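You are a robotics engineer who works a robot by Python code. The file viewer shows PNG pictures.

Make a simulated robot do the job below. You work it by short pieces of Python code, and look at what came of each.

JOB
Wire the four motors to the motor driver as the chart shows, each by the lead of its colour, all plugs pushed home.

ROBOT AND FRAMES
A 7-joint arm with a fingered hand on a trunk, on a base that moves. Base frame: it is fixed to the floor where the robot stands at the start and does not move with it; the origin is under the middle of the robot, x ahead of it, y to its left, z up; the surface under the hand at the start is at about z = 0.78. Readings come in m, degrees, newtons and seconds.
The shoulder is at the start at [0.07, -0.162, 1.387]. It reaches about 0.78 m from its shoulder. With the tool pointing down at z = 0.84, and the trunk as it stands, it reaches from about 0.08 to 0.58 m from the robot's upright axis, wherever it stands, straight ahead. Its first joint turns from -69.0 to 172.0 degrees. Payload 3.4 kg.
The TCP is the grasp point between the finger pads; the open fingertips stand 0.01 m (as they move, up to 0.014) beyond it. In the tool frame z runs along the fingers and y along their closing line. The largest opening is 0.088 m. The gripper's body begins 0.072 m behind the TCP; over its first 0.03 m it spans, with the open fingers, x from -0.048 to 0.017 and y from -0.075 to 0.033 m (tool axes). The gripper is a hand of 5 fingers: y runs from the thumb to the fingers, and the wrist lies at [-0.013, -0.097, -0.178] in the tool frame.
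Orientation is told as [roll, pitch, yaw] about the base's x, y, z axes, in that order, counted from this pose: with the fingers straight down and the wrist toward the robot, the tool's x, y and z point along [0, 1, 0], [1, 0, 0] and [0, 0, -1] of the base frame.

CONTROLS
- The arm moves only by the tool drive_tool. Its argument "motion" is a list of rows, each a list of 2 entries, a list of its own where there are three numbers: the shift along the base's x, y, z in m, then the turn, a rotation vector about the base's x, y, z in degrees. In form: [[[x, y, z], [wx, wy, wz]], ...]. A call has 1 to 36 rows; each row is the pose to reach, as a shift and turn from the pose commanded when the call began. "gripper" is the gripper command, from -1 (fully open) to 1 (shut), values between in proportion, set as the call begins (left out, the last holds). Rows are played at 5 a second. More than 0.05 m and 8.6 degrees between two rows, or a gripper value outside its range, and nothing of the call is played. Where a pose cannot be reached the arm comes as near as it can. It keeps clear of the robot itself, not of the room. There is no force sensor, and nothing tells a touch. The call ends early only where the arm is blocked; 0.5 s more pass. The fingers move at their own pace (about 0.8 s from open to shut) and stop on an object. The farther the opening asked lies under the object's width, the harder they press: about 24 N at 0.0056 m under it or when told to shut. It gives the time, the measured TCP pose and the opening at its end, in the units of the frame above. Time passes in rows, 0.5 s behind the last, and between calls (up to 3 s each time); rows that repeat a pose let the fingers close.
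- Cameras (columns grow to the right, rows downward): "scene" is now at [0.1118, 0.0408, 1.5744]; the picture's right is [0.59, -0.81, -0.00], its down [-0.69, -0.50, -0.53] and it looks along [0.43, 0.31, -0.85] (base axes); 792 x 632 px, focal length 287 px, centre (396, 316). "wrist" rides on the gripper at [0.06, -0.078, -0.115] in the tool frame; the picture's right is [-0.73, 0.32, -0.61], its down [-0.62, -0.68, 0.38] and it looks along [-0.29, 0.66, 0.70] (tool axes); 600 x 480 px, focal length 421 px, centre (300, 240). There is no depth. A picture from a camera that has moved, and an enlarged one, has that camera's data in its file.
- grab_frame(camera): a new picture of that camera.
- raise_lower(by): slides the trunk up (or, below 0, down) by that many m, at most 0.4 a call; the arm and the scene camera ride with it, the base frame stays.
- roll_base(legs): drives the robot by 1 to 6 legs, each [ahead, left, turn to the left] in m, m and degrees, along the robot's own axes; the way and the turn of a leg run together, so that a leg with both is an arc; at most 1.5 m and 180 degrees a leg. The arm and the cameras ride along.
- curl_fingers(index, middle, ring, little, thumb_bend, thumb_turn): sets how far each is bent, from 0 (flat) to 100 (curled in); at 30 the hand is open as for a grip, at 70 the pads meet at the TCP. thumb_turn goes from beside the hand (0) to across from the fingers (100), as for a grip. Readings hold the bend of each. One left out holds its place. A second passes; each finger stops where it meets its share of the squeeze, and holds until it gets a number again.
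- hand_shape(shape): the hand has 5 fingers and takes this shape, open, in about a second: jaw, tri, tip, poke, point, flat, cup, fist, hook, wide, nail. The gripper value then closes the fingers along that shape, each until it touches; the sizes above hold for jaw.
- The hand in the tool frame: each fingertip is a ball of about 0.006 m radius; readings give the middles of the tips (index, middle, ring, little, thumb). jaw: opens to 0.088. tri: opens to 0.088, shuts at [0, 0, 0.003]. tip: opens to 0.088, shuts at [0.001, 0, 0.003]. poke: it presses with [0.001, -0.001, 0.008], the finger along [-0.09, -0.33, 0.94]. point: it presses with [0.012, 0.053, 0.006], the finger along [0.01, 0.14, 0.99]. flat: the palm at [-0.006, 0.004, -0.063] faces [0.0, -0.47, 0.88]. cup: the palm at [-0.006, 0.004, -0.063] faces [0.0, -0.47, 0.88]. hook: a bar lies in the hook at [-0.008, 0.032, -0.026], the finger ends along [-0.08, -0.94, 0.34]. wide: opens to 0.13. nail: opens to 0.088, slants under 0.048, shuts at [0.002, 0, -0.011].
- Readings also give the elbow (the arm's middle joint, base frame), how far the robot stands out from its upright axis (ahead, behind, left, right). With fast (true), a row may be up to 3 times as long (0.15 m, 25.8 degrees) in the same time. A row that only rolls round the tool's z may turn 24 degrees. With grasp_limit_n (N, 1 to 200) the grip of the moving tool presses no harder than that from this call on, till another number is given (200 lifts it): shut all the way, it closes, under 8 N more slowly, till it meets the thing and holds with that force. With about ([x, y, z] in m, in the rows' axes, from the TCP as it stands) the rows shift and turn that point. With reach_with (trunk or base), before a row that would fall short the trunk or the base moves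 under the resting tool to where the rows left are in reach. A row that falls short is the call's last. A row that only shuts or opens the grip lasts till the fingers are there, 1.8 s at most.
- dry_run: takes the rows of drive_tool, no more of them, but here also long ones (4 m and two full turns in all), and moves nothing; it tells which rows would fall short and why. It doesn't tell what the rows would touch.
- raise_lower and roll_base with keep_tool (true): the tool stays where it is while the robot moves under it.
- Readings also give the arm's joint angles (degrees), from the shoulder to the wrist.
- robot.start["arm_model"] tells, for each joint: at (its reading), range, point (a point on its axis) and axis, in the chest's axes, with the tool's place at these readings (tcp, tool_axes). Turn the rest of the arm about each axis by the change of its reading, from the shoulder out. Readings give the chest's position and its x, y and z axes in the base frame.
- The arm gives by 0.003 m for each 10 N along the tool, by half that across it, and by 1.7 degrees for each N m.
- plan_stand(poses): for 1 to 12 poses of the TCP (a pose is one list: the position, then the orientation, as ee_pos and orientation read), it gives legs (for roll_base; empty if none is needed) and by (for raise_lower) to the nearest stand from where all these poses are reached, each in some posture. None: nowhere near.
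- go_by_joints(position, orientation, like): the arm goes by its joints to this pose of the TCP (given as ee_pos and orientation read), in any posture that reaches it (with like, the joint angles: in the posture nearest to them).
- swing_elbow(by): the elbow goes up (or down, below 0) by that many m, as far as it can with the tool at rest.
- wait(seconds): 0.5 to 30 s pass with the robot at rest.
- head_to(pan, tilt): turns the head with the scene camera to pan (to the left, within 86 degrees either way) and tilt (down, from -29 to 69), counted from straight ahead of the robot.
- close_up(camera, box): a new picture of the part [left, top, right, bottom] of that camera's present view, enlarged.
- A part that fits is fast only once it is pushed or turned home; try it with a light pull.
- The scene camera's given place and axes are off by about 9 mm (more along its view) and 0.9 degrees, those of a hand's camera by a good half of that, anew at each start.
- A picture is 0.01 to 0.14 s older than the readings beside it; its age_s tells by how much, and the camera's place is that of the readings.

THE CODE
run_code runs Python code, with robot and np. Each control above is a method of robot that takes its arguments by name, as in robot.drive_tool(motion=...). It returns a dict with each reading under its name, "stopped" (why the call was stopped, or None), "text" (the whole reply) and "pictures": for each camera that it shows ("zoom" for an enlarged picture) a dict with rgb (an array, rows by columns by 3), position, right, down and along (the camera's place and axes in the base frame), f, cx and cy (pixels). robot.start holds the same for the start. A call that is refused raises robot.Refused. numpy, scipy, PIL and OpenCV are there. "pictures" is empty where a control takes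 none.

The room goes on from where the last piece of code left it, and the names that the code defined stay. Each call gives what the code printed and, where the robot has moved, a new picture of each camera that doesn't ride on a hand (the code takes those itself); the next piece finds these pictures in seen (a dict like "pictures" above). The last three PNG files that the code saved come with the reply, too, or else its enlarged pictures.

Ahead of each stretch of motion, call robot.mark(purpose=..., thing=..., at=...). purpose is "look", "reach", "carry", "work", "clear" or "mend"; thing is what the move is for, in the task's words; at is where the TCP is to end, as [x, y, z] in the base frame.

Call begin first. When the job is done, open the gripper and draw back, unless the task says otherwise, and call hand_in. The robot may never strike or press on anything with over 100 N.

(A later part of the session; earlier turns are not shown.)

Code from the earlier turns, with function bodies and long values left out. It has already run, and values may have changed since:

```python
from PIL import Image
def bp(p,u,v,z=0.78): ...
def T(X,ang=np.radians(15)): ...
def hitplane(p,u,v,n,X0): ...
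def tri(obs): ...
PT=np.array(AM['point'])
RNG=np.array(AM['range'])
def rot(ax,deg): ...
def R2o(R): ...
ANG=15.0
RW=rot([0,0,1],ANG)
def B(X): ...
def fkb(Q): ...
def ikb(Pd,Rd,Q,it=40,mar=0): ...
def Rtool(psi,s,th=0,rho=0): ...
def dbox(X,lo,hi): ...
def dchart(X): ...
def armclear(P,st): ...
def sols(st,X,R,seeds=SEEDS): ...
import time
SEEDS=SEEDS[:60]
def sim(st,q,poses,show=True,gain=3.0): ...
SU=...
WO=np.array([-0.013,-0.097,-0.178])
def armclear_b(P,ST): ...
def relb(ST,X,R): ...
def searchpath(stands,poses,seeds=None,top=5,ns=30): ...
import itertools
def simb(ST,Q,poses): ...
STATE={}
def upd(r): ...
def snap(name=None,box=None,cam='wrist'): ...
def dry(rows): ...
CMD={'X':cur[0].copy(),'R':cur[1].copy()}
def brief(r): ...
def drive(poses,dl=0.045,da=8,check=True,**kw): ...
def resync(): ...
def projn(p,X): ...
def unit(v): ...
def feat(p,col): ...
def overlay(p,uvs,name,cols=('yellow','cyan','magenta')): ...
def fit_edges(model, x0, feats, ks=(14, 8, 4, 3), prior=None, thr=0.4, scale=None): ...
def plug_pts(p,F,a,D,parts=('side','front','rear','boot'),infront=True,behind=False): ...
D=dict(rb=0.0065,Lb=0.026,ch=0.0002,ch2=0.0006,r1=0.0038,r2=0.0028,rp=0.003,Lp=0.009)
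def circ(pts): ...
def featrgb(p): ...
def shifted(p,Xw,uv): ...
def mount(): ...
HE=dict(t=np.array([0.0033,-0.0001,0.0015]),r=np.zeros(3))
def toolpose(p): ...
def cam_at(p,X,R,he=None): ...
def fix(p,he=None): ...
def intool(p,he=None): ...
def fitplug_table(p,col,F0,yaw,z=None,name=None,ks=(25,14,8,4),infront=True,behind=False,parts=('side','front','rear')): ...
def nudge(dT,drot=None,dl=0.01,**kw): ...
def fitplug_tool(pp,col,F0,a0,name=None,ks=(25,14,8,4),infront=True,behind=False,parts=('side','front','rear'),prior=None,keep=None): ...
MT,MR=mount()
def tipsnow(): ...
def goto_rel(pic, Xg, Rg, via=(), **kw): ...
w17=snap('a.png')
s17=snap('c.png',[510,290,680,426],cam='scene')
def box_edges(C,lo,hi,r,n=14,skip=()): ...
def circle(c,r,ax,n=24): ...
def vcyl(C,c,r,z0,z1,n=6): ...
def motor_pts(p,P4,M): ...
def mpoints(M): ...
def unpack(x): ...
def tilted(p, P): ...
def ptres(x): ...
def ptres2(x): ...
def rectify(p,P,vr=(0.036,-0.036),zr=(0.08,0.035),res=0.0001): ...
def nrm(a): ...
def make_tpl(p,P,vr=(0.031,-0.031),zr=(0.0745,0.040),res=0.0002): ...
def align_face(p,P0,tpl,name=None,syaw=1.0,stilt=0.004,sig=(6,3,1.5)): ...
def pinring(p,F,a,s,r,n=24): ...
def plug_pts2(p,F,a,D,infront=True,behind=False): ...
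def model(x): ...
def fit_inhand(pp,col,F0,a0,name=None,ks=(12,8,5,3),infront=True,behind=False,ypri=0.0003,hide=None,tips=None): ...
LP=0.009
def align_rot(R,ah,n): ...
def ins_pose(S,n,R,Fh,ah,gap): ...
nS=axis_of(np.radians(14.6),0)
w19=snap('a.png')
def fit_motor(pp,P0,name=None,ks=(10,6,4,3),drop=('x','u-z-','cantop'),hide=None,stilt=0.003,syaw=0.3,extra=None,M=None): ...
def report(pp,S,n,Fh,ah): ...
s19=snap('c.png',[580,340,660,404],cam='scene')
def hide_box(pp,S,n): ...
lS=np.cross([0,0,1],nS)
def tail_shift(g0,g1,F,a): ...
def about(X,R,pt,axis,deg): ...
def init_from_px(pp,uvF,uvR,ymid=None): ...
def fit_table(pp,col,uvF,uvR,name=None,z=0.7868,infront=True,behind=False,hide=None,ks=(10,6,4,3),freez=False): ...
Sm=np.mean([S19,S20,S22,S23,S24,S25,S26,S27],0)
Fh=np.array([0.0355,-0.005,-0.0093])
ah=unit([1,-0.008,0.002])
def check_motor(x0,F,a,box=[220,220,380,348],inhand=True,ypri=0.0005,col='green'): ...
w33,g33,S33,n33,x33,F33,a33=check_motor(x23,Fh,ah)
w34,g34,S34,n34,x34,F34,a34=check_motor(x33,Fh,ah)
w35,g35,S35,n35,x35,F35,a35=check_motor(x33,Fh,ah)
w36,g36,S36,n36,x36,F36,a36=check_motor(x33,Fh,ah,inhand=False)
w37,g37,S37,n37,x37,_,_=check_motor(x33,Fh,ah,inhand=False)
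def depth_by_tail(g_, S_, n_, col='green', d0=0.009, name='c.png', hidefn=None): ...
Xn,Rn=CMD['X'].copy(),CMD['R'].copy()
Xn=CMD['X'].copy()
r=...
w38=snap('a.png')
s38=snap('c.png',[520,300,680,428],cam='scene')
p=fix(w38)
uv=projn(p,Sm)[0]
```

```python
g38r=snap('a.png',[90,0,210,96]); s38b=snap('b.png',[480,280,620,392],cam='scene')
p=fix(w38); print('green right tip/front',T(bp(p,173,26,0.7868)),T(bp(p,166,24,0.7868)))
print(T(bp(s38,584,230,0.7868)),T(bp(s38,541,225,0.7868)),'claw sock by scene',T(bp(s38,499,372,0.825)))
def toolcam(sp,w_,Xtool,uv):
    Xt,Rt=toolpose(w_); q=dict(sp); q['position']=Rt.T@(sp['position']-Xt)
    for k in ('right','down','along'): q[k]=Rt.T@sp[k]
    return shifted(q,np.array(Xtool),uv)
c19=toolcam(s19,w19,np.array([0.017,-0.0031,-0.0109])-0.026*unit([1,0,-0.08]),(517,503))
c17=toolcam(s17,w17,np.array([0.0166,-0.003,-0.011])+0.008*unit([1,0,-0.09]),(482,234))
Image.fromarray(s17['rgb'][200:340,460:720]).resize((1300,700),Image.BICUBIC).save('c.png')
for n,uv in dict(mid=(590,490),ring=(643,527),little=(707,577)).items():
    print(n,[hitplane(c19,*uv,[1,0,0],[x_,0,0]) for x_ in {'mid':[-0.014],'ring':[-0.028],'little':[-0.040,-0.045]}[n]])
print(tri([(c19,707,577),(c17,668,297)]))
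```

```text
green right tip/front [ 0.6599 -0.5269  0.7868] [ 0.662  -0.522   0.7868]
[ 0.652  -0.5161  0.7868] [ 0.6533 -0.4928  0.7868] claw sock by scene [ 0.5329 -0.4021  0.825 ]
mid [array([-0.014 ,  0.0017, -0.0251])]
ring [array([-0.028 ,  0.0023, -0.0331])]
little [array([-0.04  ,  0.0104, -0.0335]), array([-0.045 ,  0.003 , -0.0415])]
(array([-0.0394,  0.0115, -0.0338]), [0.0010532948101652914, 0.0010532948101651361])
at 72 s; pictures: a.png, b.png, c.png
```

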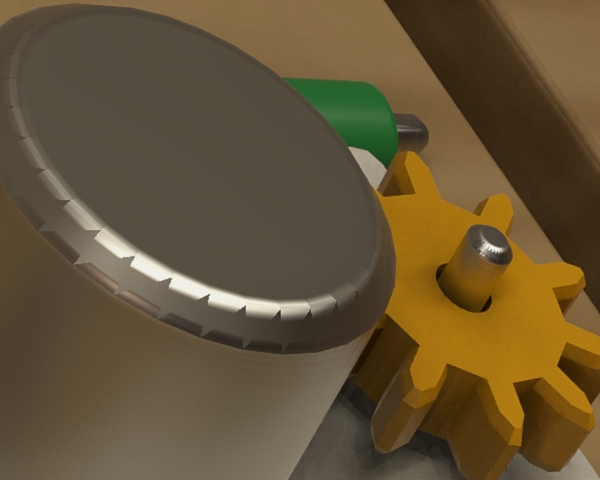

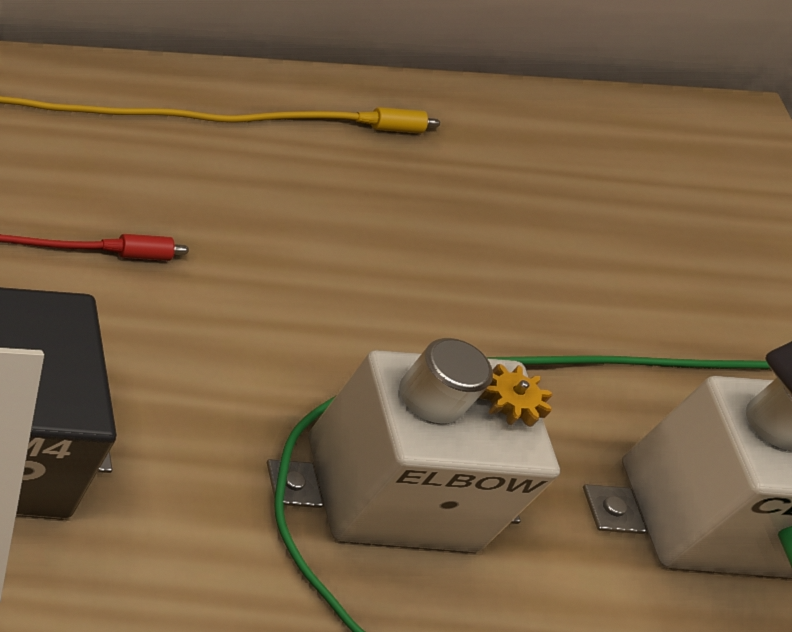

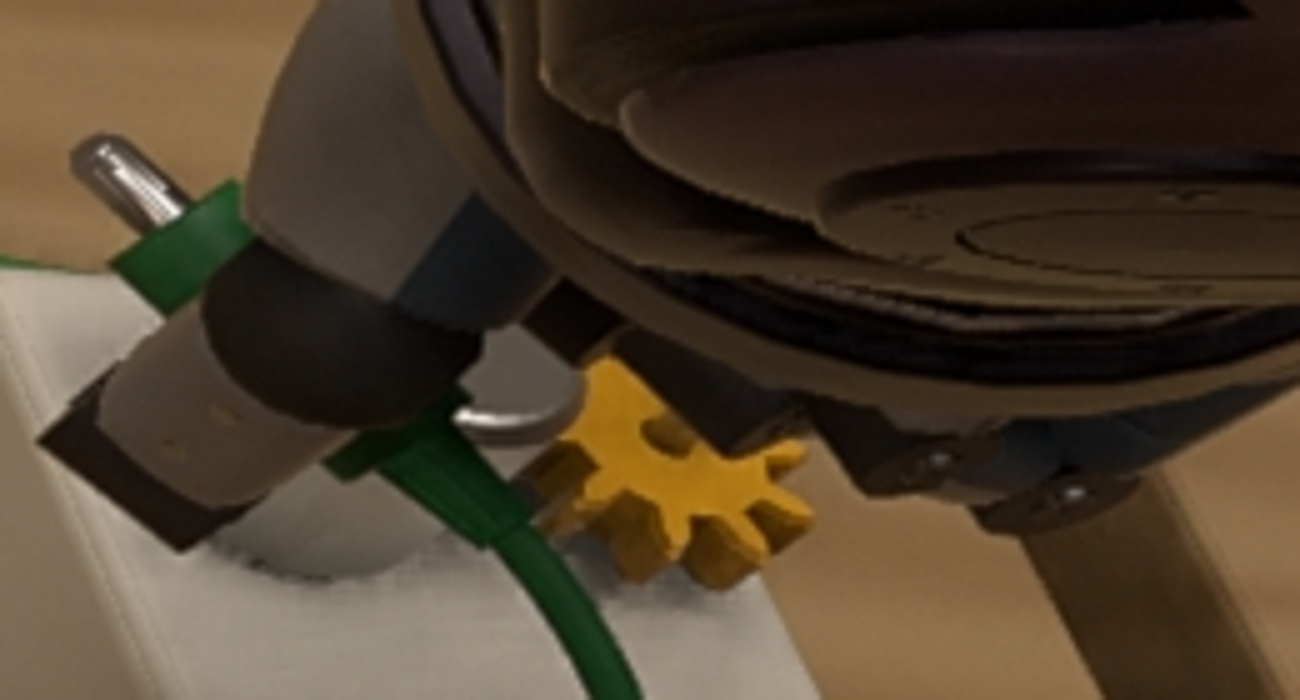

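```python
MOT=dict(CLAW=-0.407,ELBOW=-0.257,SHOULDER=0.27,BASE=0.42)
def dboxes(X):
    d=dbox(X,[0.545,-0.101,0.78],[0.622,0.108,0.858]); d=np.minimum(d,dbox(X,[0.56,-0.045,0.78],[0.608,0.052,0.868]))
    for v in MOT.values():
        d=np.minimum(d,dbox(X,[0.545,v-0.035,0.78],[0.605,v+0.035,0.858]))
        d=np.minimum(d,dbox(X,[0.565,v,0.78],[0.593,v+0.028,0.888])); d=np.minimum(d,dbox(X,[0.563,v-0.035,0.78],[0.595,v,0.867])); d=np.minimum(d,dbox(X,[0.576,v-0.022,0.78],[0.582,v-0.016,0.875]))
    return d
CH0=np.array([0.300,0,0.78]); CH1=np.array([0.433,0,1.09])
def denv(X): return np.minimum(np.minimum(dchart(X),dboxes(X)),np.minimum(0.872-X[...,0],np.where((X[...,0]>0.19)&(X[...,1]<0.56),X[...,2]-0.78,1)))
cc_=MT+HE['t']
HAND=dict(cam=[(cc_+MR@np.array([sx*0.009,sy*0.009,sz]),0.004) for sx in(-1,1) for sy in(-1,1) for sz in(-0.003,-0.016)],
 bar=[(cc_+(np.array([0.01,-0.085,-0.14])-cc_)*t,0.008) for t in (0.3,0.6)],
 little=[([-0.034,0.011,-0.034],0.0065),([-0.037,0.02,-0.05],0.008),([-0.033,-0.003,-0.043],0.006),([-0.024,0.006,-0.029],0.007)],
 palm=[([-0.035,0.012,-0.07],0.014),([-0.033,-0.02,-0.09],0.015),([0.005,0.025,-0.06],0.012),([-0.02,0.028,-0.062],0.012),([0.002,-0.035,-0.06],0.018),([-0.013,-0.055,-0.12],0.04),([-0.013,-0.075,-0.15],0.042)],
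 fing=[([0.004,0.032,-0.028],0.008),([0.001,-0.036,-0.02],0.009)])
def handclear(X,R): 
    return {k:round(float(min(denv(np.array(X)+R@np.array(p))-r for p,r in v))*1000) for k,v in HAND.items()}
PT_=np.array([0.001,0,0.003])
def pinch(Xp,R): return np.array(Xp)-R@PT_
for n,Xp,psi in [('green',[0.664,-0.489,0.7868],-90),('red',[0.706,-0.137,0.7868],-90),('yellow',[0.818,-0.29,0.7868],-90),('blue',[0.28,-0.155,0.7868],-90)]:
    for th in (0,5,10,15):
        R=Rtool(psi,-1,th); print(n,th,handclear(pinch(Xp,R),R))
for th,rho in [(5,15),(5,25),(10,10),(10,20),(15,15)]:
    R=Rtool(0,-1,th,rho); print('M1',th,rho,handclear(pinch([0.515,0.073,0.825],R),R),handclear(pinch([0.49,0.073,0.825],R),R))
```

```text
green 0 {'cam': 9, 'bar': 28, 'little': 32, 'palm': 34, 'fing': 21}
green 5 {'cam': 0, 'bar': 21, 'little': 34, 'palm': 28, 'fing': 21}
green 10 {'cam': -4, 'bar': 11, 'little': 36, 'palm': 20, 'fing': 20}
green 15 {'cam': -4, 'bar': 0, 'little': 37, 'palm': 13, 'fing': 20}
red 0 {'cam': 30, 'bar': 43, 'little': 32, 'palm': 38, 'fing': 21}
red 5 {'cam': 24, 'bar': 38, 'little': 34, 'palm': 32, 'fing': 21}
red 10 {'cam': 16, 'bar': 33, 'little': 36, 'palm': 26, 'fing': 20}
red 15 {'cam': 8, 'bar': 27, 'little': 37, 'palm': 21, 'fing': 20}
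yellow 0 {'cam': 108, 'bar': 120, 'little': 26, 'palm': 14, 'fing': 14}
yellow 5 {'cam': 102, 'bar': 116, 'little': 26, 'palm': 14, 'fing': 14}
yellow 10 {'cam': 96, 'bar': 111, 'little': 26, 'palm': 14, 'fing': 14}
yellow 15 {'cam': 88, 'bar': 104, 'little': 26, 'palm': 14, 'fing': 14}
blue 0 {'cam': 108, 'bar': 120, 'little': 32, 'palm': 52, 'fing': 21}
blue 5 {'cam': 102, 'bar': 116, 'little': 34, 'palm': 51, 'fing': 21}
blue 10 {'cam': 96, 'bar': 111, 'little': 36, 'palm': 51, 'fing': 20}
blue 15 {'cam': 88, 'bar': 104, 'little': 37, 'palm': 49, 'fing': 20}
M1 5 15 {'cam': 61, 'bar': 82, 'little': 1, 'palm': 23, 'fing': 23} {'cam': 40, 'bar': 60, 'little': 18, 'palm': 36, 'fing': 48}
M1 5 25 {'cam': 74, 'bar': 78, 'little': 1, 'palm': 20, 'fing': 23} {'cam': 53, 'bar': 73, 'little': 18, 'palm': 34, 'fing': 42}
M1 10 10 {'cam': 49, 'bar': 70, 'little': 4, 'palm': 29, 'fing': 25} {'cam': 27, 'bar': 47, 'little': 23, 'palm': 42, 'fing': 50}
M1 10 20 {'cam': 61, 'bar': 81, 'little': 4, 'palm': 26, 'fing': 25} {'cam': 41, 'bar': 59, 'little': 23, 'palm': 41, 'fing': 45}
M1 15 15 {'cam': 49, 'bar': 68, 'little': 8, 'palm': 32, 'fing': 27} {'cam': 29, 'bar': 46, 'little': 27, 'palm': 41, 'fing': 48}
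at 72 s; pictures: none, as the robot has not moved
```

```python
def dcyl(X,c,r,z1): return np.hypot(np.maximum(np.hypot(X[...,0]-c[0],X[...,1]-c[1])-r,0),np.maximum(X[...,2]-z1,0))
def dboxes(X):
    d=dbox(X,[0.545,-0.101,0.78],[0.622,0.108,0.858]); d=np.minimum(d,dbox(X,[0.56,-0.045,0.78],[0.608,0.052,0.868]))
    for v in MOT.values():
        d=np.minimum(d,dbox(X,[0.545,v-0.035,0.78],[0.605,v+0.035,0.858]))
        d=np.minimum(d,dcyl(X,[0.5795,v+0.014],0.014,0.888)); d=np.minimum(d,dcyl(X,[0.5795,v-0.019],0.016,0.867)); d=np.minimum(d,dcyl(X,[0.5795,v-0.019],0.002,0.875))
    return d
for th in (3,6,9):
    print(th,[(dy,rho,handclear(pinch([0.664,-0.489,0.7868],Rtool(-90+dy,-1,th,rho)),Rtool(-90+dy,-1,th,rho))['cam']) for dy in (0,8,15) for rho in (0,-6,-10)])
GAIN=0
def P_(Xp,psi,th,rho=0): R=Rtool(psi,-1,th,rho); return (pinch(Xp,R),R)
PG=[P_([0.664,-0.489,0.88],-90,5),P_([0.664,-0.489,0.787],-90,5),P_([0.664,-0.47,0.96],-85,5),P_([0.62,-0.2,0.98],-45,5),P_([0.48,-0.08,0.88],0,5,10),P_([0.49,0.026,0.825],0,5,15),P_([0.515,0.026,0.825],0,5,15),
    P_([0.49,0.0,0.9],-10,8,10),P_([0.68,-0.13,0.92],-85,10),P_([0.706,-0.137,0.787],-90,10),P_([0.68,-0.13,0.95],-70,10),P_([0.49,-0.04,0.88],0,10,10),P_([0.515,-0.021,0.825],0,10,10),
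    P_([0.49,-0.04,0.9],-10,10,10),P_([0.79,-0.28,0.9],-85,12),P_([0.818,-0.29,0.787],-90,12),P_([0.75,-0.25,0.95],-80,12),P_([0.5,-0.03,0.92],0,12,15),P_([0.49,0.073,0.825],0,12,20),P_([0.515,0.073,0.825],0,12,20)]
res=searchpath(list(itertools.product([0.04],[-0.26,-0.2,-0.14],[35,45,55,65],[1.12,1.17,1.22])),PG,top=6,ns=40)
```

```text
3 [(0, 0, 4), (0, -6, 13), (0, -10, 19), (8, 0, 11), (8, -6, 16), (8, -10, 21), (15, 0, 18), (15, -6, 21), (15, -10, 24)]
6 [(0, 0, -1), (0, -6, 7), (0, -10, 13), (8, 0, 4), (8, -6, 9), (8, -10, 14), (15, 0, 14), (15, -6, 15), (15, -10, 17)]
9 [(0, 0, -4), (0, -6, 1), (0, -10, 7), (8, 0, -2), (8, -6, 2), (8, -10, 8), (15, 0, 11), (15, -6, 8), (15, -10, 9)]
[ 0.04 -0.2  45.    1.17] mar 5 clear 0.054 err 0.0
[[128, 125, -121, 91, 53, -58, 19], [137, 127, -139, 80, 49, -44, 19], [66, 56, -103, 108, -4, -23, 68], [68, 56, -104, 103, -3, -18, 68]]
[ 0.04 -0.14 35.    1.12] mar 4 clear 0.054 err 0.0
[[123, 111, -119, 84, 66, -56, 14], [127, 108, -143, 77, 66, -36, 20], [68, 57, -96, 116, 23, -23, 39], [72, 57, -100, 110, 28, -18, 36]]
[ 0.04 -0.26 65.    1.17] mar 3 clear 0.054 err 0.0
[[56, 127, -114, 94, 46, -13, 78], [85, 123, -137, 83, 33, -16, 81], [55, 72, -93, 110, -12, -26, 80], [56, 73, -93, 105, -12, -21, 81]]
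[ 0.04 -0.14 55.    1.12] mar 3 clear 0.054 err 0.0005
[[15, 119, -104, 78, 64, 19, 78], [37, 108, -120, 71, 76, 15, 60], [69, 84, -106, 125, -8, -21, 72], [71, 84, -106, 120, -4, -16, 69]]
[ 0.04 -0.2  65.    1.12] mar 3 clear 0.054 err 0.0001
[[39, 129, -115, 86, 41, 7, 92], [66, 123, -131, 79, 37, -1, 85], [79, 87, -116, 123, -11, -25, 80], [80, 87, -115, 118, -10, -19, 79]]
[ 0.04 -0.2  55.    1.17] mar 2 clear 0.054 err 0.0016
[[14, 116, -96, 88, 112, 11, 29], [8, 100, -97, 77, 122, 19, 23], [35, 68, -69, 113, 5, -23, 52], [39, 69, -71, 108, 9, -18, 49]]
at 72 s; pictures: none, as the robot has not moved
```

```python
qn=np.array(STATE['joint angles'])
PG[0]=P_([0.664,-0.489,0.88],-84,6,-5); PG[1]=P_([0.664,-0.489,0.787],-84,6,-5)
for st in [(0.04,-0.2,45,1.17)]:
    print(st); q,_=sim(st[:3]+(1.29,),qn,[P_([0.664,-0.489,1.0],-84,6,-5)],gain=0)
    sim(st,q,PG,gain=0)
    Q,mar,cl,W=sols(st,*PG[0],seeds=SU)
    for i in np.argsort(W[:,3,2])[::2]: print(Q[i].round(),W[i,3].round(2))
```

```text
(0.04, -0.2, 45, 1.17)
   [ 0.6643 -0.4896  1.0031] [ -3. 114. -67.  86.   8.   2. 124.] mar 21 clear 0.135 err 0.0 elbow [ 0.42 -0.46  1.39]
   [ 0.6643 -0.4896  0.8831] [ -3. 114. -67.  86.   8.   2. 124.] mar 33 clear 0.118 err 0.0 elbow [ 0.42 -0.46  1.27]
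   [ 0.6643 -0.4896  0.7901] [ -6.  98. -62.  76.   5.  -2. 121.] mar 37 clear 0.041 err 0.0 elbow [ 0.43 -0.47  1.19]
   [ 0.6641 -0.4707  0.9631] [  4. 126. -69.  96.   9.   1. 127.] mar 21 clear 0.062 err 0.0 elbow [ 0.39 -0.45  1.33]
   [ 0.6205 -0.2005  0.9831] [-16. 135. -30. 117.   4.  -5. 121.] mar 12 clear 0.17 err 0.0 elbow [ 0.42 -0.37  1.37]
   [ 0.4807 -0.0805  0.883 ] [-47. 112.   4. 127. -22. -10.  99.] mar 15 clear 0.115 err 0.0 elbow [ 0.48 -0.39  1.23]
   [0.4907 0.0252 0.828 ] [-66. 130.  28. 113. -43. -23. 129.] mar 0 clear 0.058 err 0.1477 elbow [ 0.5  -0.28  1.23]
   [0.5157 0.0252 0.828 ] [-66. 131.  26. 107. -56. -20. 143.] mar 0 clear 0.081 err 0.1385 elbow [ 0.5  -0.28  1.23]
   [ 0.4905 -0.0006  0.9031] [-53. 144.   6. 126. -26. -34. 135.] mar 0 clear 0.046 err 0.0308 elbow [ 0.48 -0.23  1.3 ]
   [ 0.68   -0.1305  0.9231] [-50. 147.  -3. 100.  65. -32. 112.] mar 0 clear 0.054 err 0.0148 elbow [ 0.47 -0.23  1.31]
   [ 0.706  -0.1375  0.7901] [-66. 147.   4.  82.  57. -30. 125.] mar 0 clear 0.082 err 0.1405 elbow [ 0.5  -0.2   1.25]
   [ 0.6802 -0.1304  0.9531] [-43. 147.  -9. 103.  55. -21. 107.] mar 0 clear 0.08 err 0.0737 elbow [ 0.46 -0.25  1.34]
   [ 0.4905 -0.0405  0.8831] [-58. 118.  17. 125. -13. -19.  93.] mar 4 clear 0.091 err 0.0 elbow [ 0.49 -0.35  1.23]
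   [ 0.5155 -0.0215  0.8281] [-66. 122.  27. 114. -29. -18. 107.] mar 0 clear 0.091 err 0.1102 elbow [ 0.5  -0.32  1.22]
   [ 0.4904 -0.0406  0.9031] [-51. 126.   9. 131. -13. -31. 106.] mar 0 clear 0.078 err 0.0142 elbow [ 0.49 -0.32  1.27]
   [ 0.79   -0.2804  0.9031] [-65. 146. -30.  71.  47.   5. 132.] mar 1 clear 0.097 err 0.0 elbow [ 0.5  -0.23  1.25]
   [ 0.818  -0.2904  0.7901] [-66. 141. -21.  54.  46.   4. 141.] mar 0 clear 0.053 err 0.2595 elbow [ 0.5  -0.25  1.24]
   [ 0.7501 -0.2503  0.9531] [-49. 147. -30.  88.  36.  -2. 134.] mar 0 clear 0.064 err 0.1993 elbow [ 0.47 -0.24  1.32]
   [ 0.5004 -0.0308  0.923 ] [-48. 119.  11. 127. -23. -19. 104.] mar 2 clear 0.087 err 0.0 elbow [ 0.49 -0.36  1.25]
   [0.4904 0.0719 0.828 ] [-66. 147.  18. 111. -42. -43. 138.] mar 0 clear 0.036 err 0.1432 elbow [ 0.49 -0.2   1.25]
   [0.5154 0.0719 0.828 ] [-66. 147.  15. 105. -48. -42. 148.] mar 0 clear 0.063 err 0.1355 elbow [ 0.49 -0.2   1.25]
[-20.  47.  62.  86.  41. -81.  -9.] [ 0.34 -0.47  0.98]
[-20.  47.  62.  86.  41. -81.  -9.] [ 0.34 -0.47  0.98]
[-28.  50.  60.  86.  47. -76.  -4.] [ 0.33 -0.49  1.  ]
[-43.  55.  59.  86.  56. -66.   5.] [ 0.32 -0.52  1.05]
[-54.  59.  59.  86.  61. -59.  10.] [ 0.32 -0.53  1.08]
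[-66.  62.  61.  86.  66. -52.  14.] [ 0.33 -0.54  1.11]
[   6.  113.  -70.   86.  -61.    5. -171.] [ 0.41 -0.47  1.27]
[   6.  113.  -70.   86.  -60.    5. -172.] [ 0.41 -0.47  1.27]
[  1. 113. -68.  86. -34.   3. 164.] [ 0.42 -0.46  1.27]
[ -4. 114. -66.  86.  22.   3. 110.] [ 0.42 -0.46  1.27]
[-14. 116. -63.  86.  72.   7.  65.] [ 0.43 -0.44  1.28]
at 72 s; pictures: none, as the robot has not moved
```

```python
SL=np.array([[j1,j2,j3,85,j5,-40,j7] for j1,j2,j3 in [(0,30,30),(10,45,0),(20,60,-20),(30,70,-45),(40,80,-70),(15,75,-20),(50,70,-70),(35,50,-40)] for j5,j7 in [(20,20),(60,-10),(-20,60)]],float)
for st in [(0.04,-0.2,45,1.17),(0.04,-0.2,45,1.12)]:
    Q,mar,cl,W=sols(st,*PG[0],seeds=SL); o=np.argsort(W[:,3,2]); Q=Q[o]; W=W[o]
    K,mm,cm,em=simb(np.tile(st,(len(Q),1)),Q,PG)
    for i in range(0,len(Q),2):
        m_=np.minimum(K[:,i]-RNG[:,0],RNG[:,1]-K[:,i]); j=np.unravel_index(m_.argmin(),m_.shape)
        print(Q[i].round(),W[i,3].round(2),'mar',round(mm[i]),'at',j,'clear',round(cm[i],3),'err',round(em[i],3))
```

```text
[-33.  51.  59.  86.  50. -73.  -1.] [ 0.33 -0.5   1.02] mar 0 at (np.int64(2), np.int64(5)) clear 0.054 err 0.077
[-38.  54.  59.  86.  53. -69.   2.] [ 0.32 -0.51  1.03] mar 0 at (np.int64(5), np.int64(0)) clear 0.028 err 0.271
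[-46.  56.  59.  86.  57. -64.   6.] [ 0.32 -0.52  1.05] mar 0 at (np.int64(5), np.int64(0)) clear 0.028 err 0.27
[-53.  59.  59.  86.  61. -60.   9.] [ 0.32 -0.53  1.08] mar 0 at (np.int64(4), np.int64(0)) clear 0.028 err 0.272
[ 30. 110. -82.  86.  93. -15.  26.] [ 0.39 -0.5   1.24] mar 0 at (np.int64(8), np.int64(5)) clear 0.054 err 0.067
[ 18. 111. -76.  86. 100. -10.  24.] [ 0.4  -0.49  1.26] mar 0 at (np.int64(8), np.int64(5)) clear 0.054 err 0.077
[ -3. 114. -67.  86.  11.   2. 121.] [ 0.42 -0.46  1.27] mar 0 at (np.int64(5), np.int64(0)) clear 0.028 err 0.261
[ -4. 114. -67.  86.  22.   3. 111.] [ 0.42 -0.46  1.27] mar 0 at (np.int64(5), np.int64(0)) clear 0.028 err 0.261
[ -5. 114. -66.  86.  35.   3.  98.] [ 0.42 -0.45  1.27] mar 0 at (np.int64(5), np.int64(0)) clear 0.028 err 0.261
[ -7. 115. -66.  86.  47.   3.  87.] [ 0.42 -0.45  1.27] mar 0 at (np.int64(5), np.int64(0)) clear 0.028 err 0.261
[ -9. 115. -65.  86.  58.   4.  77.] [ 0.43 -0.45  1.28] mar 0 at (np.int64(5), np.int64(0)) clear 0.028 err 0.264
[-12. 116. -64.  86.  69.   6.  68.] [ 0.43 -0.44  1.28] mar 0 at (np.int64(5), np.int64(0)) clear 0.028 err 0.27
[-34.  55.  66.  89.  52. -81.   0.] [ 0.34 -0.51  0.98] mar 0 at (np.int64(2), np.int64(5)) clear 0.031 err 0.182
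[-42.  57.  67.  89.  56. -76.   4.] [ 0.33 -0.52  1.  ] mar 0 at (np.int64(2), np.int64(5)) clear 0.031 err 0.182
[-46.  58.  67.  89.  58. -73.   5.] [ 0.33 -0.52  1.01] mar 0 at (np.int64(2), np.int64(5)) clear 0.031 err 0.182
[-53.  59.  68.  89.  61. -70.   7.] [ 0.33 -0.53  1.03] mar 0 at (np.int64(5), np.int64(0)) clear 0.031 err 0.182
[ 36. 116. -79.  89.  97. -24.  19.] [ 0.36 -0.51  1.21] mar 0 at (np.int64(8), np.int64(5)) clear 0.054 err 0.084
[ 29. 116. -76.  89. 102. -20.  17.] [ 0.37 -0.5   1.22] mar 0 at (np.int64(8), np.int64(5)) clear 0.054 err 0.087
[ 28. 117. -76.  89. 103. -19.  17.] [ 0.37 -0.5   1.23] mar 0 at (np.int64(5), np.int64(0)) clear 0.031 err 0.175
[ -6. 123. -67.  89.  31.   8. 107.] [ 0.41 -0.44  1.26] mar 0 at (np.int64(5), np.int64(0)) clear 0.036 err 0.194
[ -8. 123. -67.  89.  36.   8. 102.] [ 0.42 -0.44  1.26] mar 0 at (np.int64(5), np.int64(0)) clear 0.032 err 0.162
[-10. 123. -66.  89.  47.   9.  92.] [ 0.42 -0.43  1.26] mar 0 at (np.int64(5), np.int64(0)) clear 0.032 err 0.162
[-13. 124. -66.  89.  56.  11.  85.] [ 0.42 -0.42  1.27] mar 0 at (np.int64(5), np.int64(0)) clear 0.031 err 0.166
[-18. 125. -66.  89.  66.  14.  78.] [ 0.43 -0.41  1.27] mar 0 at (np.int64(3), np.int64(1)) clear 0.031 err 0.172
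at 72 s; pictures: none, as the robot has not moved
```

```python
def manifold(st,X,R,step=8):
    ST=np.array([st],float); Pd,Rd=relb(ST,X,R); Q,err,P=ikb(Pd,Rd,np.vstack([SU,SL,SEEDS[:30]])); Q=Q[err<1e-3]
    if not len(Q): return Q
    def thin(Q,d):
        out=[]
        for q in Q:
            if all(np.abs(q-o).max()>d for o in out): out.append(q)
        return np.array(out)
    Q=thin(Q,25); allq=[Q]; cur_=np.vstack([Q,Q]); prev=None; sg=np.r_[np.ones(len(Q)),-np.ones(len(Q))]
    for k in range(14):
        p,R_,P,A=fkb(cur_); J=np.concatenate([np.cross(A,p[:,None]-P),0.2*A],2).transpose(0,2,1); nv=np.linalg.svd(J)[2][:,-1]
        nv=nv*(sg if prev is None else np.sign((nv*prev).sum(1)))[:,None]; prev=nv
        cur_,err,P=ikb(Pd,Rd,cur_+nv*step*1.5,it=3); allq.append(cur_[err<1e-3])
    return thin(np.vstack(allq),step)
def searchpath2(stands,poses,top=5,filt=None,detail=False):
    stands=[s for s in stands if all(np.linalg.norm(np.array(X)+R@WO-(np.array([s[0],s[1],s[3]])+rot([0,0,1],s[2])@PT[1]))<0.562 for X,R in poses)]
    ST=[];Q=[]
    for s in stands:
        q=manifold(s,*poses[0])
        if len(q) and filt: q=q[filt(q)]
        if len(q): ST+=[s]*len(q); Q.append(q)
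    if not Q: print('none'); return
    ST=np.array(ST,float);Q=np.vstack(Q); K,mm,cm,em=simb(ST,Q,poses); sc=np.where(em<2e-3,np.minimum(mm/500,cm),-em)
    seen_=set(); res=[]
    for i in np.argsort(-sc):
        k=tuple(ST[i])
        if k in seen_: continue
        seen_.add(k); res.append((k,K[:,i])); m_=np.minimum(K[:,i]-RNG[:,0],RNG[:,1]-K[:,i]); j=np.unravel_index(m_.argmin(),m_.shape)
        print(ST[i],'mar',round(mm[i]),'at',[int(v) for v in j],'clear',round(cm[i],3),'err',round(em[i],4),K[:,i].round().astype(int)[[0,-1]].tolist())
        if len(res)>=top: break
    return res
t0=time.time()
resG=searchpath2(list(itertools.product([0.04],[-0.25,-0.19,-0.13],[15,25,35],[1.12,1.18,1.24])),PG[:13],top=6)
print(time.time()-t0)
resY=searchpath2(list(itertools.product([0.04],[-0.25,-0.19,-0.13],[40,50,60],[1.10,1.14,1.18])),PG[14:],top=6)
```

```text
[ 0.04 -0.25 15.    1.12] mar 9 at [8, 5] clear 0.063 err 0.0006 [[106, 65, -124, 88, 72, -48, 40], [88, 19, -115, 91, 68, -18, 11]]
[ 0.04 -0.13 15.    1.12] mar 8 at [8, 5] clear 0.063 err 0.0 [[101, 74, -116, 73, 86, -45, 10], [86, 42, -112, 106, 74, -19, -6]]
[ 0.04 -0.25 35.    1.24] mar 8 at [8, 5] clear 0.063 err 0.0 [[93, 89, -130, 86, 57, -30, 51], [67, 42, -109, 90, 25, -14, 40]]
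[ 0.04 -0.19 25.    1.24] mar 7 at [1, 2] clear 0.063 err 0.0002 [[96, 76, -138, 76, 73, -23, 37], [67, 39, -109, 91, 43, -12, 16]]
[ 0.04 -0.19 15.    1.12] mar 7 at [8, 5] clear 0.063 err 0.0002 [[105, 71, -121, 82, 78, -46, 26], [86, 31, -111, 99, 68, -20, 5]]
[ 0.04 -0.13 15.    1.24] mar 7 at [8, 5] clear 0.063 err 0.0 [[84, 65, -122, 61, 96, -24, 8], [63, 37, -102, 89, 77, -15, -26]]
15.600494623184204
[ 0.04 -0.25 50.    1.18] mar 19 at [2, 5] clear 0.054 err 0.0 [[94, 76, -117, 71, 58, -50, 56], [68, 53, -105, 97, -7, -19, 76]]
[ 0.04 -0.25 40.    1.14] mar 19 at [2, 2] clear 0.054 err 0.0 [[102, 61, -125, 69, 66, -52, 54], [77, 42, -108, 96, 13, -19, 60]]
[ 0.04 -0.19 40.    1.14] mar 16 at [3, 3] clear 0.054 err 0.0 [[96, 70, -112, 70, 62, -53, 46], [72, 53, -103, 105, 14, -19, 52]]
[ 0.04 -0.25 60.    1.18] mar 16 at [3, 3] clear 0.054 err 0.0 [[49, 91, -73, 74, 57, -50, 54], [46, 67, -79, 103, 1, -19, 62]]
[ 0.04 -0.19 50.    1.18] mar 15 at [3, 3] clear 0.054 err 0.0 [[62, 84, -80, 72, 56, -50, 46], [50, 64, -84, 105, 4, -17, 55]]
[ 0.04 -0.25 40.    1.1 ] mar 15 at [2, 5] clear 0.054 err 0.0 [[107, 62, -122, 70, 67, -58, 50], [83, 44, -108, 101, 24, -21, 53]]
at 72 s; pictures: none, as the robot has not moved
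```

```python
PG=[P_([0.664,-0.489,0.87],-84,6,-5),P_([0.664,-0.489,0.787],-84,6,-5),P_([0.664,-0.47,0.93],-80,6),P_([0.63,-0.2,0.94],-40,6),P_([0.48,-0.08,0.87],0,6,10),P_([0.49,0.026,0.825],0,6,15),P_([0.515,0.026,0.825],0,6,15),
    P_([0.49,0.0,0.89],-10,8,10),P_([0.68,-0.14,0.89],-75,10),P_([0.706,-0.137,0.787],-90,10),P_([0.68,-0.13,0.90],-65,10),P_([0.49,-0.04,0.88],0,10,10),P_([0.515,-0.021,0.825],0,10,10),
    P_([0.49,-0.04,0.89],-10,10,10),P_([0.79,-0.28,0.88],-80,12),P_([0.818,-0.29,0.787],-90,12),P_([0.75,-0.25,0.91],-70,12),P_([0.5,-0.03,0.90],0,12,15),P_([0.49,0.073,0.825],0,12,20),P_([0.515,0.073,0.825],0,12,20)]
resG=searchpath2(list(itertools.product([0.04],[-0.22],[38,44,50,56],[1.13,1.17,1.21])),PG,top=6)
st,K=resG[0]; print(K.round().astype(int)); print(armclear_b(fkb(K)[2],np.tile(st,(len(K),1)))[1][:,3].round(2))
```

```text
[ 0.04 -0.22 50.    1.17] mar 13 at [8, 5] clear 0.054 err 0.0 [[78, 116, -109, 88, 75, -32, 27], [56, 60, -88, 103, 9, -19, 53]]
[ 0.04 -0.22 44.    1.13] mar 12 at [1, 2] clear 0.054 err 0.0 [[118, 117, -116, 91, 63, -61, 17], [74, 54, -103, 105, 15, -21, 54]]
[ 0.04 -0.22 44.    1.17] mar 12 at [8, 5] clear 0.054 err 0.0 [[89, 110, -112, 89, 70, -39, 28], [59, 52, -89, 100, 18, -19, 43]]
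[ 0.04 -0.22 56.    1.17] mar 11 at [13, 3] clear 0.054 err 0.0017 [[18, 115, -95, 86, 72, 6, 62], [47, 68, -80, 106, 5, -19, 56]]
[ 0.04 -0.22 50.    1.13] mar 10 at [13, 3] clear 0.054 err 0.0 [[101, 122, -107, 90, 69, -53, 17], [74, 62, -105, 108, 7, -21, 63]]
[ 0.04 -0.22 38.    1.13] mar 9 at [8, 5] clear 0.054 err 0.0 [[107, 106, -115, 91, 67, -53, 24], [69, 46, -95, 101, 29, -22, 37]]
[[  78  116 -109   88   75  -32   27]
 [  83  106 -132   78   68  -16   41]
 [  76  122  -98   96   74  -36   25]
 [  76  100  -89  114   68  -44   22]
 [  69   88 -102  127   45  -20   21]
 [  61   67  -96  111   23  -18   45]
 [  67   67 -101  105   29  -13   40]
 [  71   73  -95  126   31  -40   47]
 [  73   76  -90  101   43  -68   71]
 [  64   63  -94   80   39  -63   87]
 [  75   78  -91  102   46  -62   61]
 [  70   81  -98  126   38  -27   30]
 [  64   73  -99  113   30  -20   34]
 [  65   81  -91  131   27  -38   46]
 [  68   81  -88   71   57  -48   45]
 [  59   64  -91   41   63  -37   48]
 [  73   87  -88   88   55  -51   43]
 [  68   82  -94  126   32  -24   34]
 [  53   60  -86  108    6  -24   55]
 [  56   60  -88  103    9  -19   53]]
[[ 0.36 -0.54  1.19]
 [ 0.4  -0.51  1.16]
 [ 0.33 -0.55  1.2 ]
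 [ 0.43 -0.49  1.18]
 [ 0.46 -0.44  1.15]
 [ 0.5  -0.35  1.1 ]
 [ 0.5  -0.34  1.11]
 [ 0.5  -0.37  1.13]
 [ 0.49 -0.38  1.14]
 [ 0.5  -0.32  1.1 ]
 [ 0.49 -0.39  1.15]
 [ 0.48 -0.41  1.14]
 [ 0.49 -0.38  1.12]
 [ 0.48 -0.41  1.14]
 [ 0.48 -0.41  1.14]
 [ 0.5  -0.33  1.09]
 [ 0.47 -0.44  1.16]
 [ 0.48 -0.42  1.14]
 [ 0.49 -0.32  1.06]
 [ 0.5  -0.32  1.07]]
at 72 s; pictures: none, as the robot has not moved
```

```python
def stand_now():
    b=STATE['robot x, y, heading']; c_=T([b[0],b[1],0]); return (c_[0],c_[1],b[2]-ANG,STATE['chest position'][2])
def relto(st_to,X,R,st_from=None):
    # pose to take at the present stand so that it becomes X,R (table axes) after the base and trunk have moved to st_to
    s0=st_from or stand_now(); Rz=rot([0,0,1],s0[2]-st_to[2])
    return Rz@(np.array(X)-[st_to[0],st_to[1],st_to[3]])+[s0[0],s0[1],s0[3]],Rz@R
def jointpath(st,q0,q1,n=15):
    Q=q0+(np.array(q1)-q0)*np.linspace(0,1,n)[:,None]; p,R,P,A=fkb(Q); Rz=rot([0,0,1],st[2]); cl,W=armclear(P,st)
    for i in range(0,n,2):
        X=Rz@p[i]+[st[0],st[1],st[3]]; print(X.round(3),'tipclear',denv(X).round(3),'hand',min(handclear(X,Rz@R[i]).values()),'arm',cl[i].round(3))
Dst=(0.04,-0.22,50,1.17); s0=stand_now(); print(s0)
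Xh,Rh=P_([0.664,-0.489,0.865],-84,6,-5); Xr,Rr=relto(Dst,Xh,Rh); print(Xr,R2o(RW@Rr))
Qm=manifold(s0,Xr,Rr); qt=Qm[np.abs(Qm-K[0]).max(1).argmin()]; print(qt.round())
jointpath(s0,qn,qt)
```

```text
(np.float64(0.025470150188366708), np.float64(0.10239693085919149), 30.299999999999997, 1.2906)
[ 0.5224 -0.3619  0.9887] [-6.   5.   1.3]
[  77.  115. -110.   87.   75.  -30.   28.]
[ 0.457 -0.378  0.888] tipclear 0.092 hand 85 arm 0.161
[ 0.479 -0.376  0.91 ] tipclear 0.084 hand 75 arm 0.163
[ 0.495 -0.375  0.931] tipclear 0.084 hand 76 arm 0.172
[ 0.506 -0.374  0.951] tipclear 0.089 hand 86 arm 0.185
[ 0.512 -0.374  0.967] tipclear 0.097 hand 98 arm 0.197
[ 0.516 -0.372  0.979] tipclear 0.105 hand 108 arm 0.207
[ 0.519 -0.369  0.986] tipclear 0.111 hand 115 arm 0.214
[ 0.522 -0.362  0.989] tipclear 0.113 hand 119 arm 0.216
at 72 s; pictures: none, as the robot has not moved
```

```python
robot.mark(purpose='reach',thing='green lead, right plug',at=B([0.664,-0.489,0.79]).tolist())
r=upd(robot.hand_shape(shape='tip'))
r=upd(robot.go_by_joints(position=B(Xr).tolist(),orientation=R2o(RW@Rr).tolist(),like=qt.tolist())); brief(r); resync()
def leg_to(st):
    s0=stand_now(); th=st[2]-s0[2]; d=rot([0,0,1],-s0[2]-th/2)@[st[0]-s0[0],st[1]-s0[1],0]
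    k=1 if abs(th)<1e-6 else np.radians(th/2)/np.sin(np.radians(th/2)); return [float(d[0]*k),float(d[1]*k),float(th)]
lg=leg_to(Dst); print(lg)
r=upd(robot.roll_base(legs=[lg])); brief(r); resync(); print(stand_now())
r=upd(robot.head_to(pan=-48,tilt=50))
w39=snap('a.png')
```

```text
t 76.6 stopped None tcp(T) [ 0.5227 -0.362   0.9884] ori [-5.9, 5.0, 1.2] w 0.0823 q [70.6, 116.4, -106.1, 91.2, 73.0, -29.0, 32.6]
   elbow(T) [ 0.2222 -0.3094  1.3183] base [-0.0018, 0.1055, 45.3] chest z 1.2855 bend [31.0, 93.0, 95.0, 96.0, 30.0, 97.0]
[-0.19780262553324607, -0.2569775960624329, 19.700000000000003]
t 79.1 stopped None tcp(T) [ 0.66   -0.4922  0.9877] ori [-5.8, 5.2, 20.7] w 0.0823 q [70.6, 116.3, -106.2, 91.0, 73.1, -28.9, 32.6]
   elbow(T) [ 0.3608 -0.5434  1.3179] base [0.0981, -0.2014, 64.7] chest z 1.2865 bend [31.0, 93.0, 95.0, 96.0, 30.0, 97.0]
(np.float64(0.04263116787530993), np.float64(-0.21992760973917563), 49.7, 1.2865)
at 80 s; pictures: scene, a.png
```

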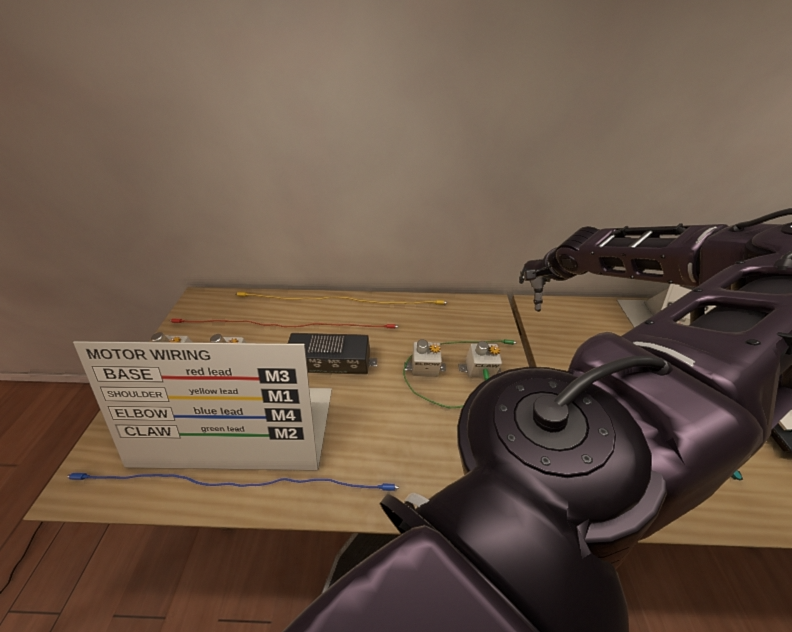

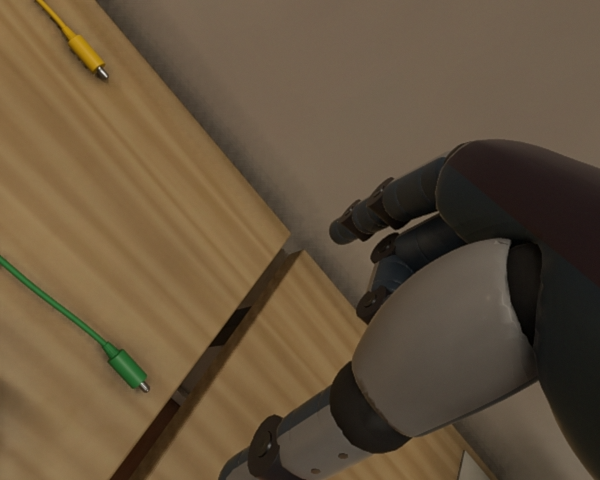

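```python
d39=snap('a.png',[280,315,390,403],cam='scene'); g39=snap('b.png',[70,320,180,408]); y39=snap(None,[40,10,140,90]); S39=snap(cam='scene')
print(T(bp(fix(w39),140,379,0.7868)),T(bp(fix(w39),117,358,0.7868)),'yellow',T(bp(fix(w39),97,65,0.7868)),T(bp(fix(w39),77,42,0.7868)),'table corner',T(bp(fix(w39),290,233,0.78)))
r=upd(robot.raise_lower(by=-0.1165)); brief(r); resync()
w40=snap('c.png')
```

```text
[ 0.6607 -0.5154  0.7868] [ 0.6612 -0.4932  0.7868] yellow [ 0.8148 -0.3239  0.7868] [ 0.8152 -0.3029  0.7868] table corner [ 0.8605 -0.5435  0.78  ]
t 82.4 stopped None tcp(T) [ 0.6612 -0.4919  0.8734] ori [-5.9, 5.1, 20.8] w 0.0823 q [69.8, 116.2, -105.8, 91.0, 73.3, -28.7, 32.7]
   elbow(T) [ 0.3604 -0.5414  1.2018] base [0.0981, -0.2015, 64.7] chest z 1.1704 bend [31.0, 93.0, 95.0, 96.0, 30.0, 97.0]
at 82 s; pictures: scene, a.png, b.png, c.png
```

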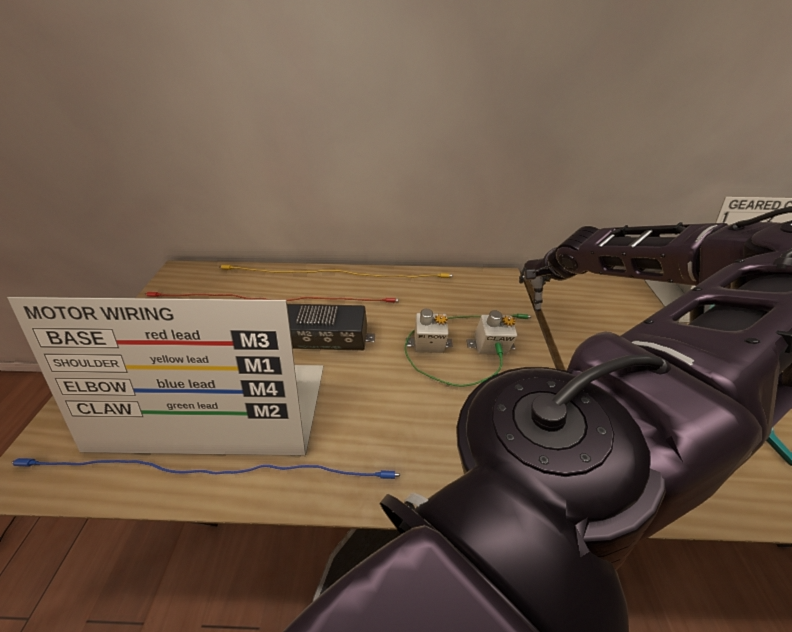

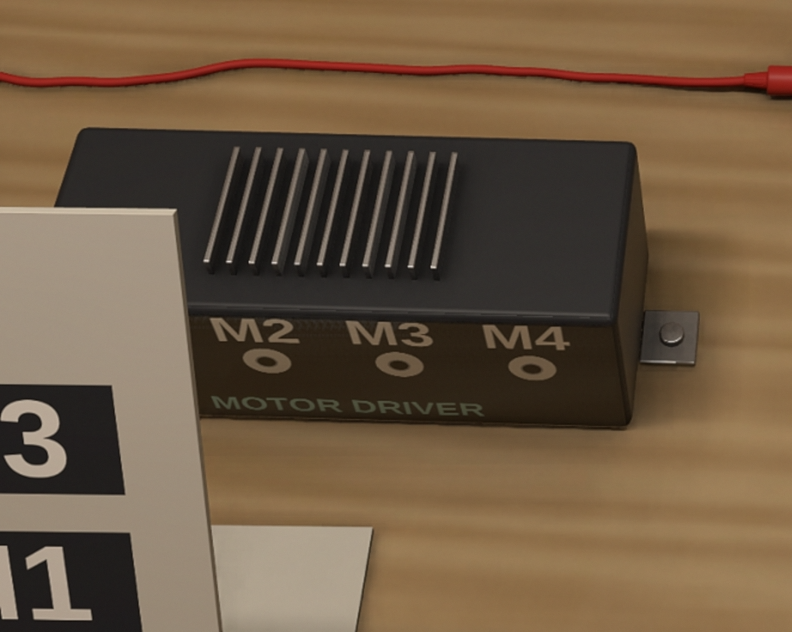

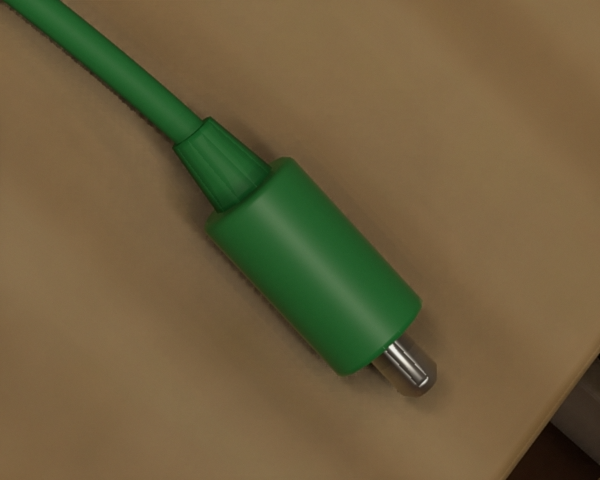

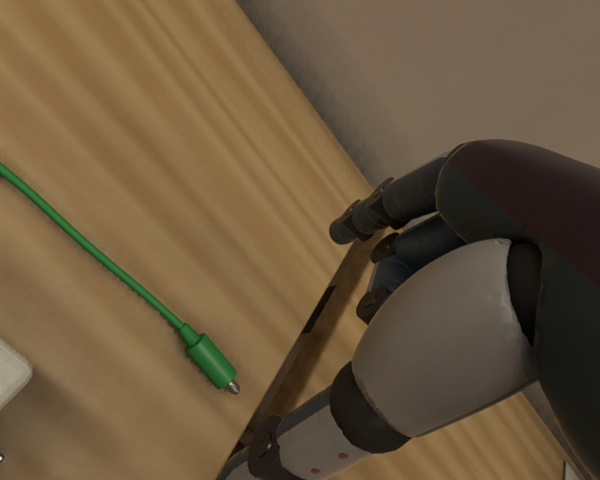

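```python
g40=snap('b.png',[150,300,280,404]); d40=snap(None,[275,285,385,373],cam='scene'); s40=snap('c.png',[400,290,540,402],cam='scene')
F40,a40=fit_table(g40,'green',(343,365),(220,198),'a.png',infront=False,behind=True,freez=True)
print('box corner',T(bp(fix(w40),33,372,0.8565)),'gear pin',T(bp(fix(w40),0,459,0.874)))
dv=np.array([0.5795,-0.426,0.874])-T(bp(fix(w40),-1,459,0.874)); dv[2]=0; print('model - here',dv)
psi=np.degrees(np.arctan2(a40[1],a40[0]))-ANG; Xp=T(F40-0.0318*a40); print(psi,Xp)
for th in (3,5,7): print(th,[(dy,rho,handclear(pinch(Xp+dv,Rtool(psi+dy,-1,th,rho)),Rtool(psi+dy,-1,th,rho))['cam']) for dy in (0,5,10) for rho in (0,-5,-10)])
```

```text
F(T) [ 0.6603 -0.5175  0.7879] yaw(base) -81.0 med 0.61
box corner [ 0.6034 -0.4399  0.8565] gear pin [ 0.5865 -0.4454  0.874 ]
model - here [-0.0069  0.0192  0.    ]
-96.0471894760572 [ 0.6636 -0.4859  0.7879]
3 [(0, 0, -2), (0, -5, 5), (0, -10, 12), (5, 0, -2), (5, -5, 5), (5, -10, 11), (10, 0, 1), (10, -5, 5), (10, -10, 11)]
5 [(0, 0, -4), (0, -5, 3), (0, -10, 10), (5, 0, -4), (5, -5, 3), (5, -10, 9), (10, 0, -2), (10, -5, 3), (10, -10, 9)]
7 [(0, 0, -4), (0, -5, 0), (0, -10, 8), (5, 0, -4), (5, -5, 0), (5, -10, 7), (10, 0, -3), (10, -5, 0), (10, -10, 7)]
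at 82 s; pictures: b.png, c.png, a.png
```

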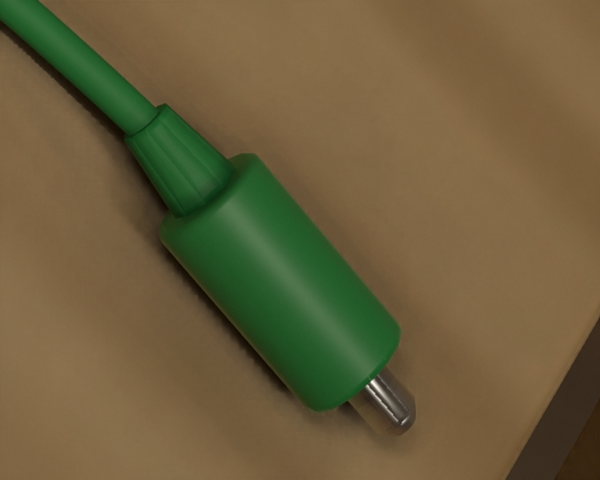

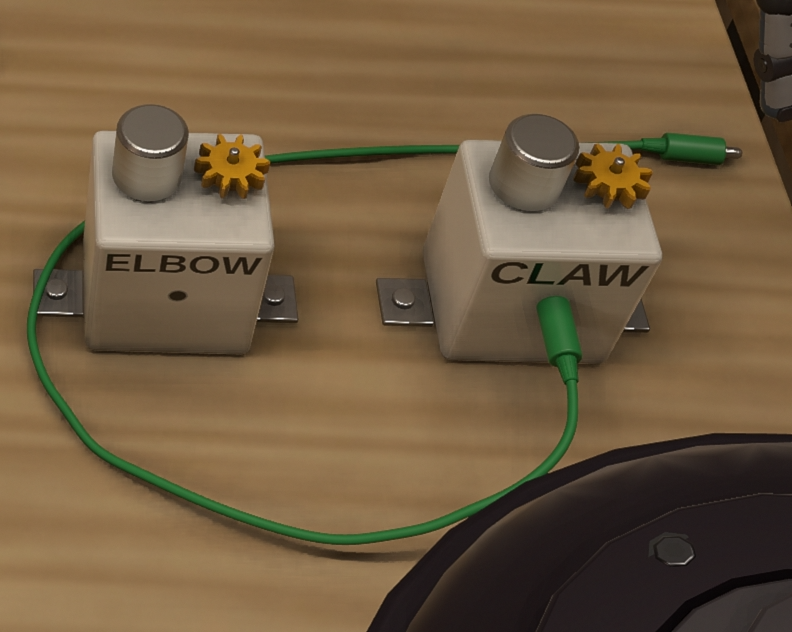

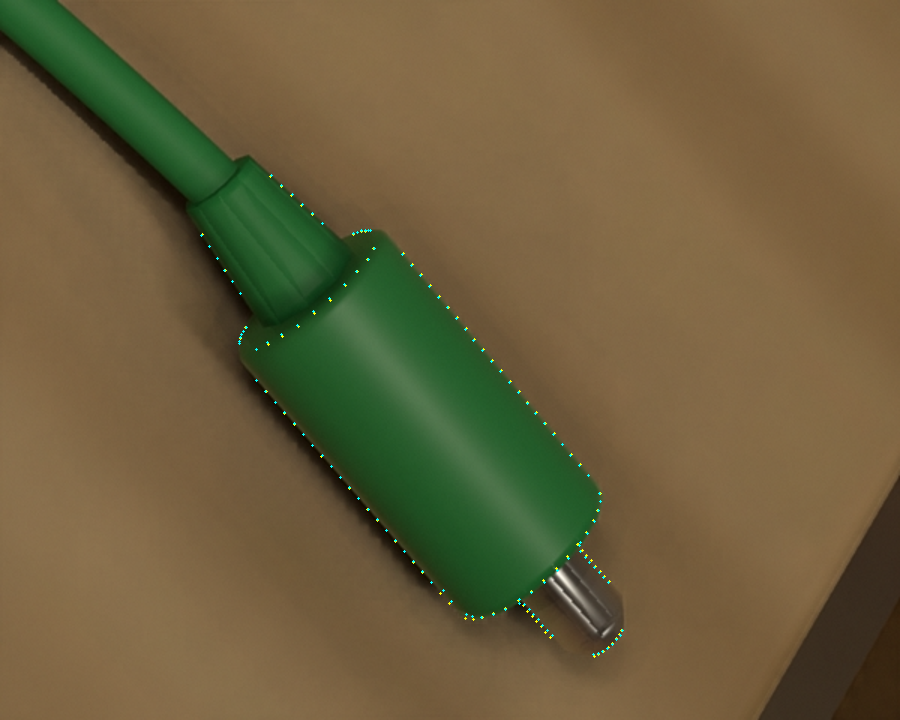

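```python
import inspect
print(brief() if False else '')
```

```text
at 82 s; pictures: none, as the robot has not moved
```

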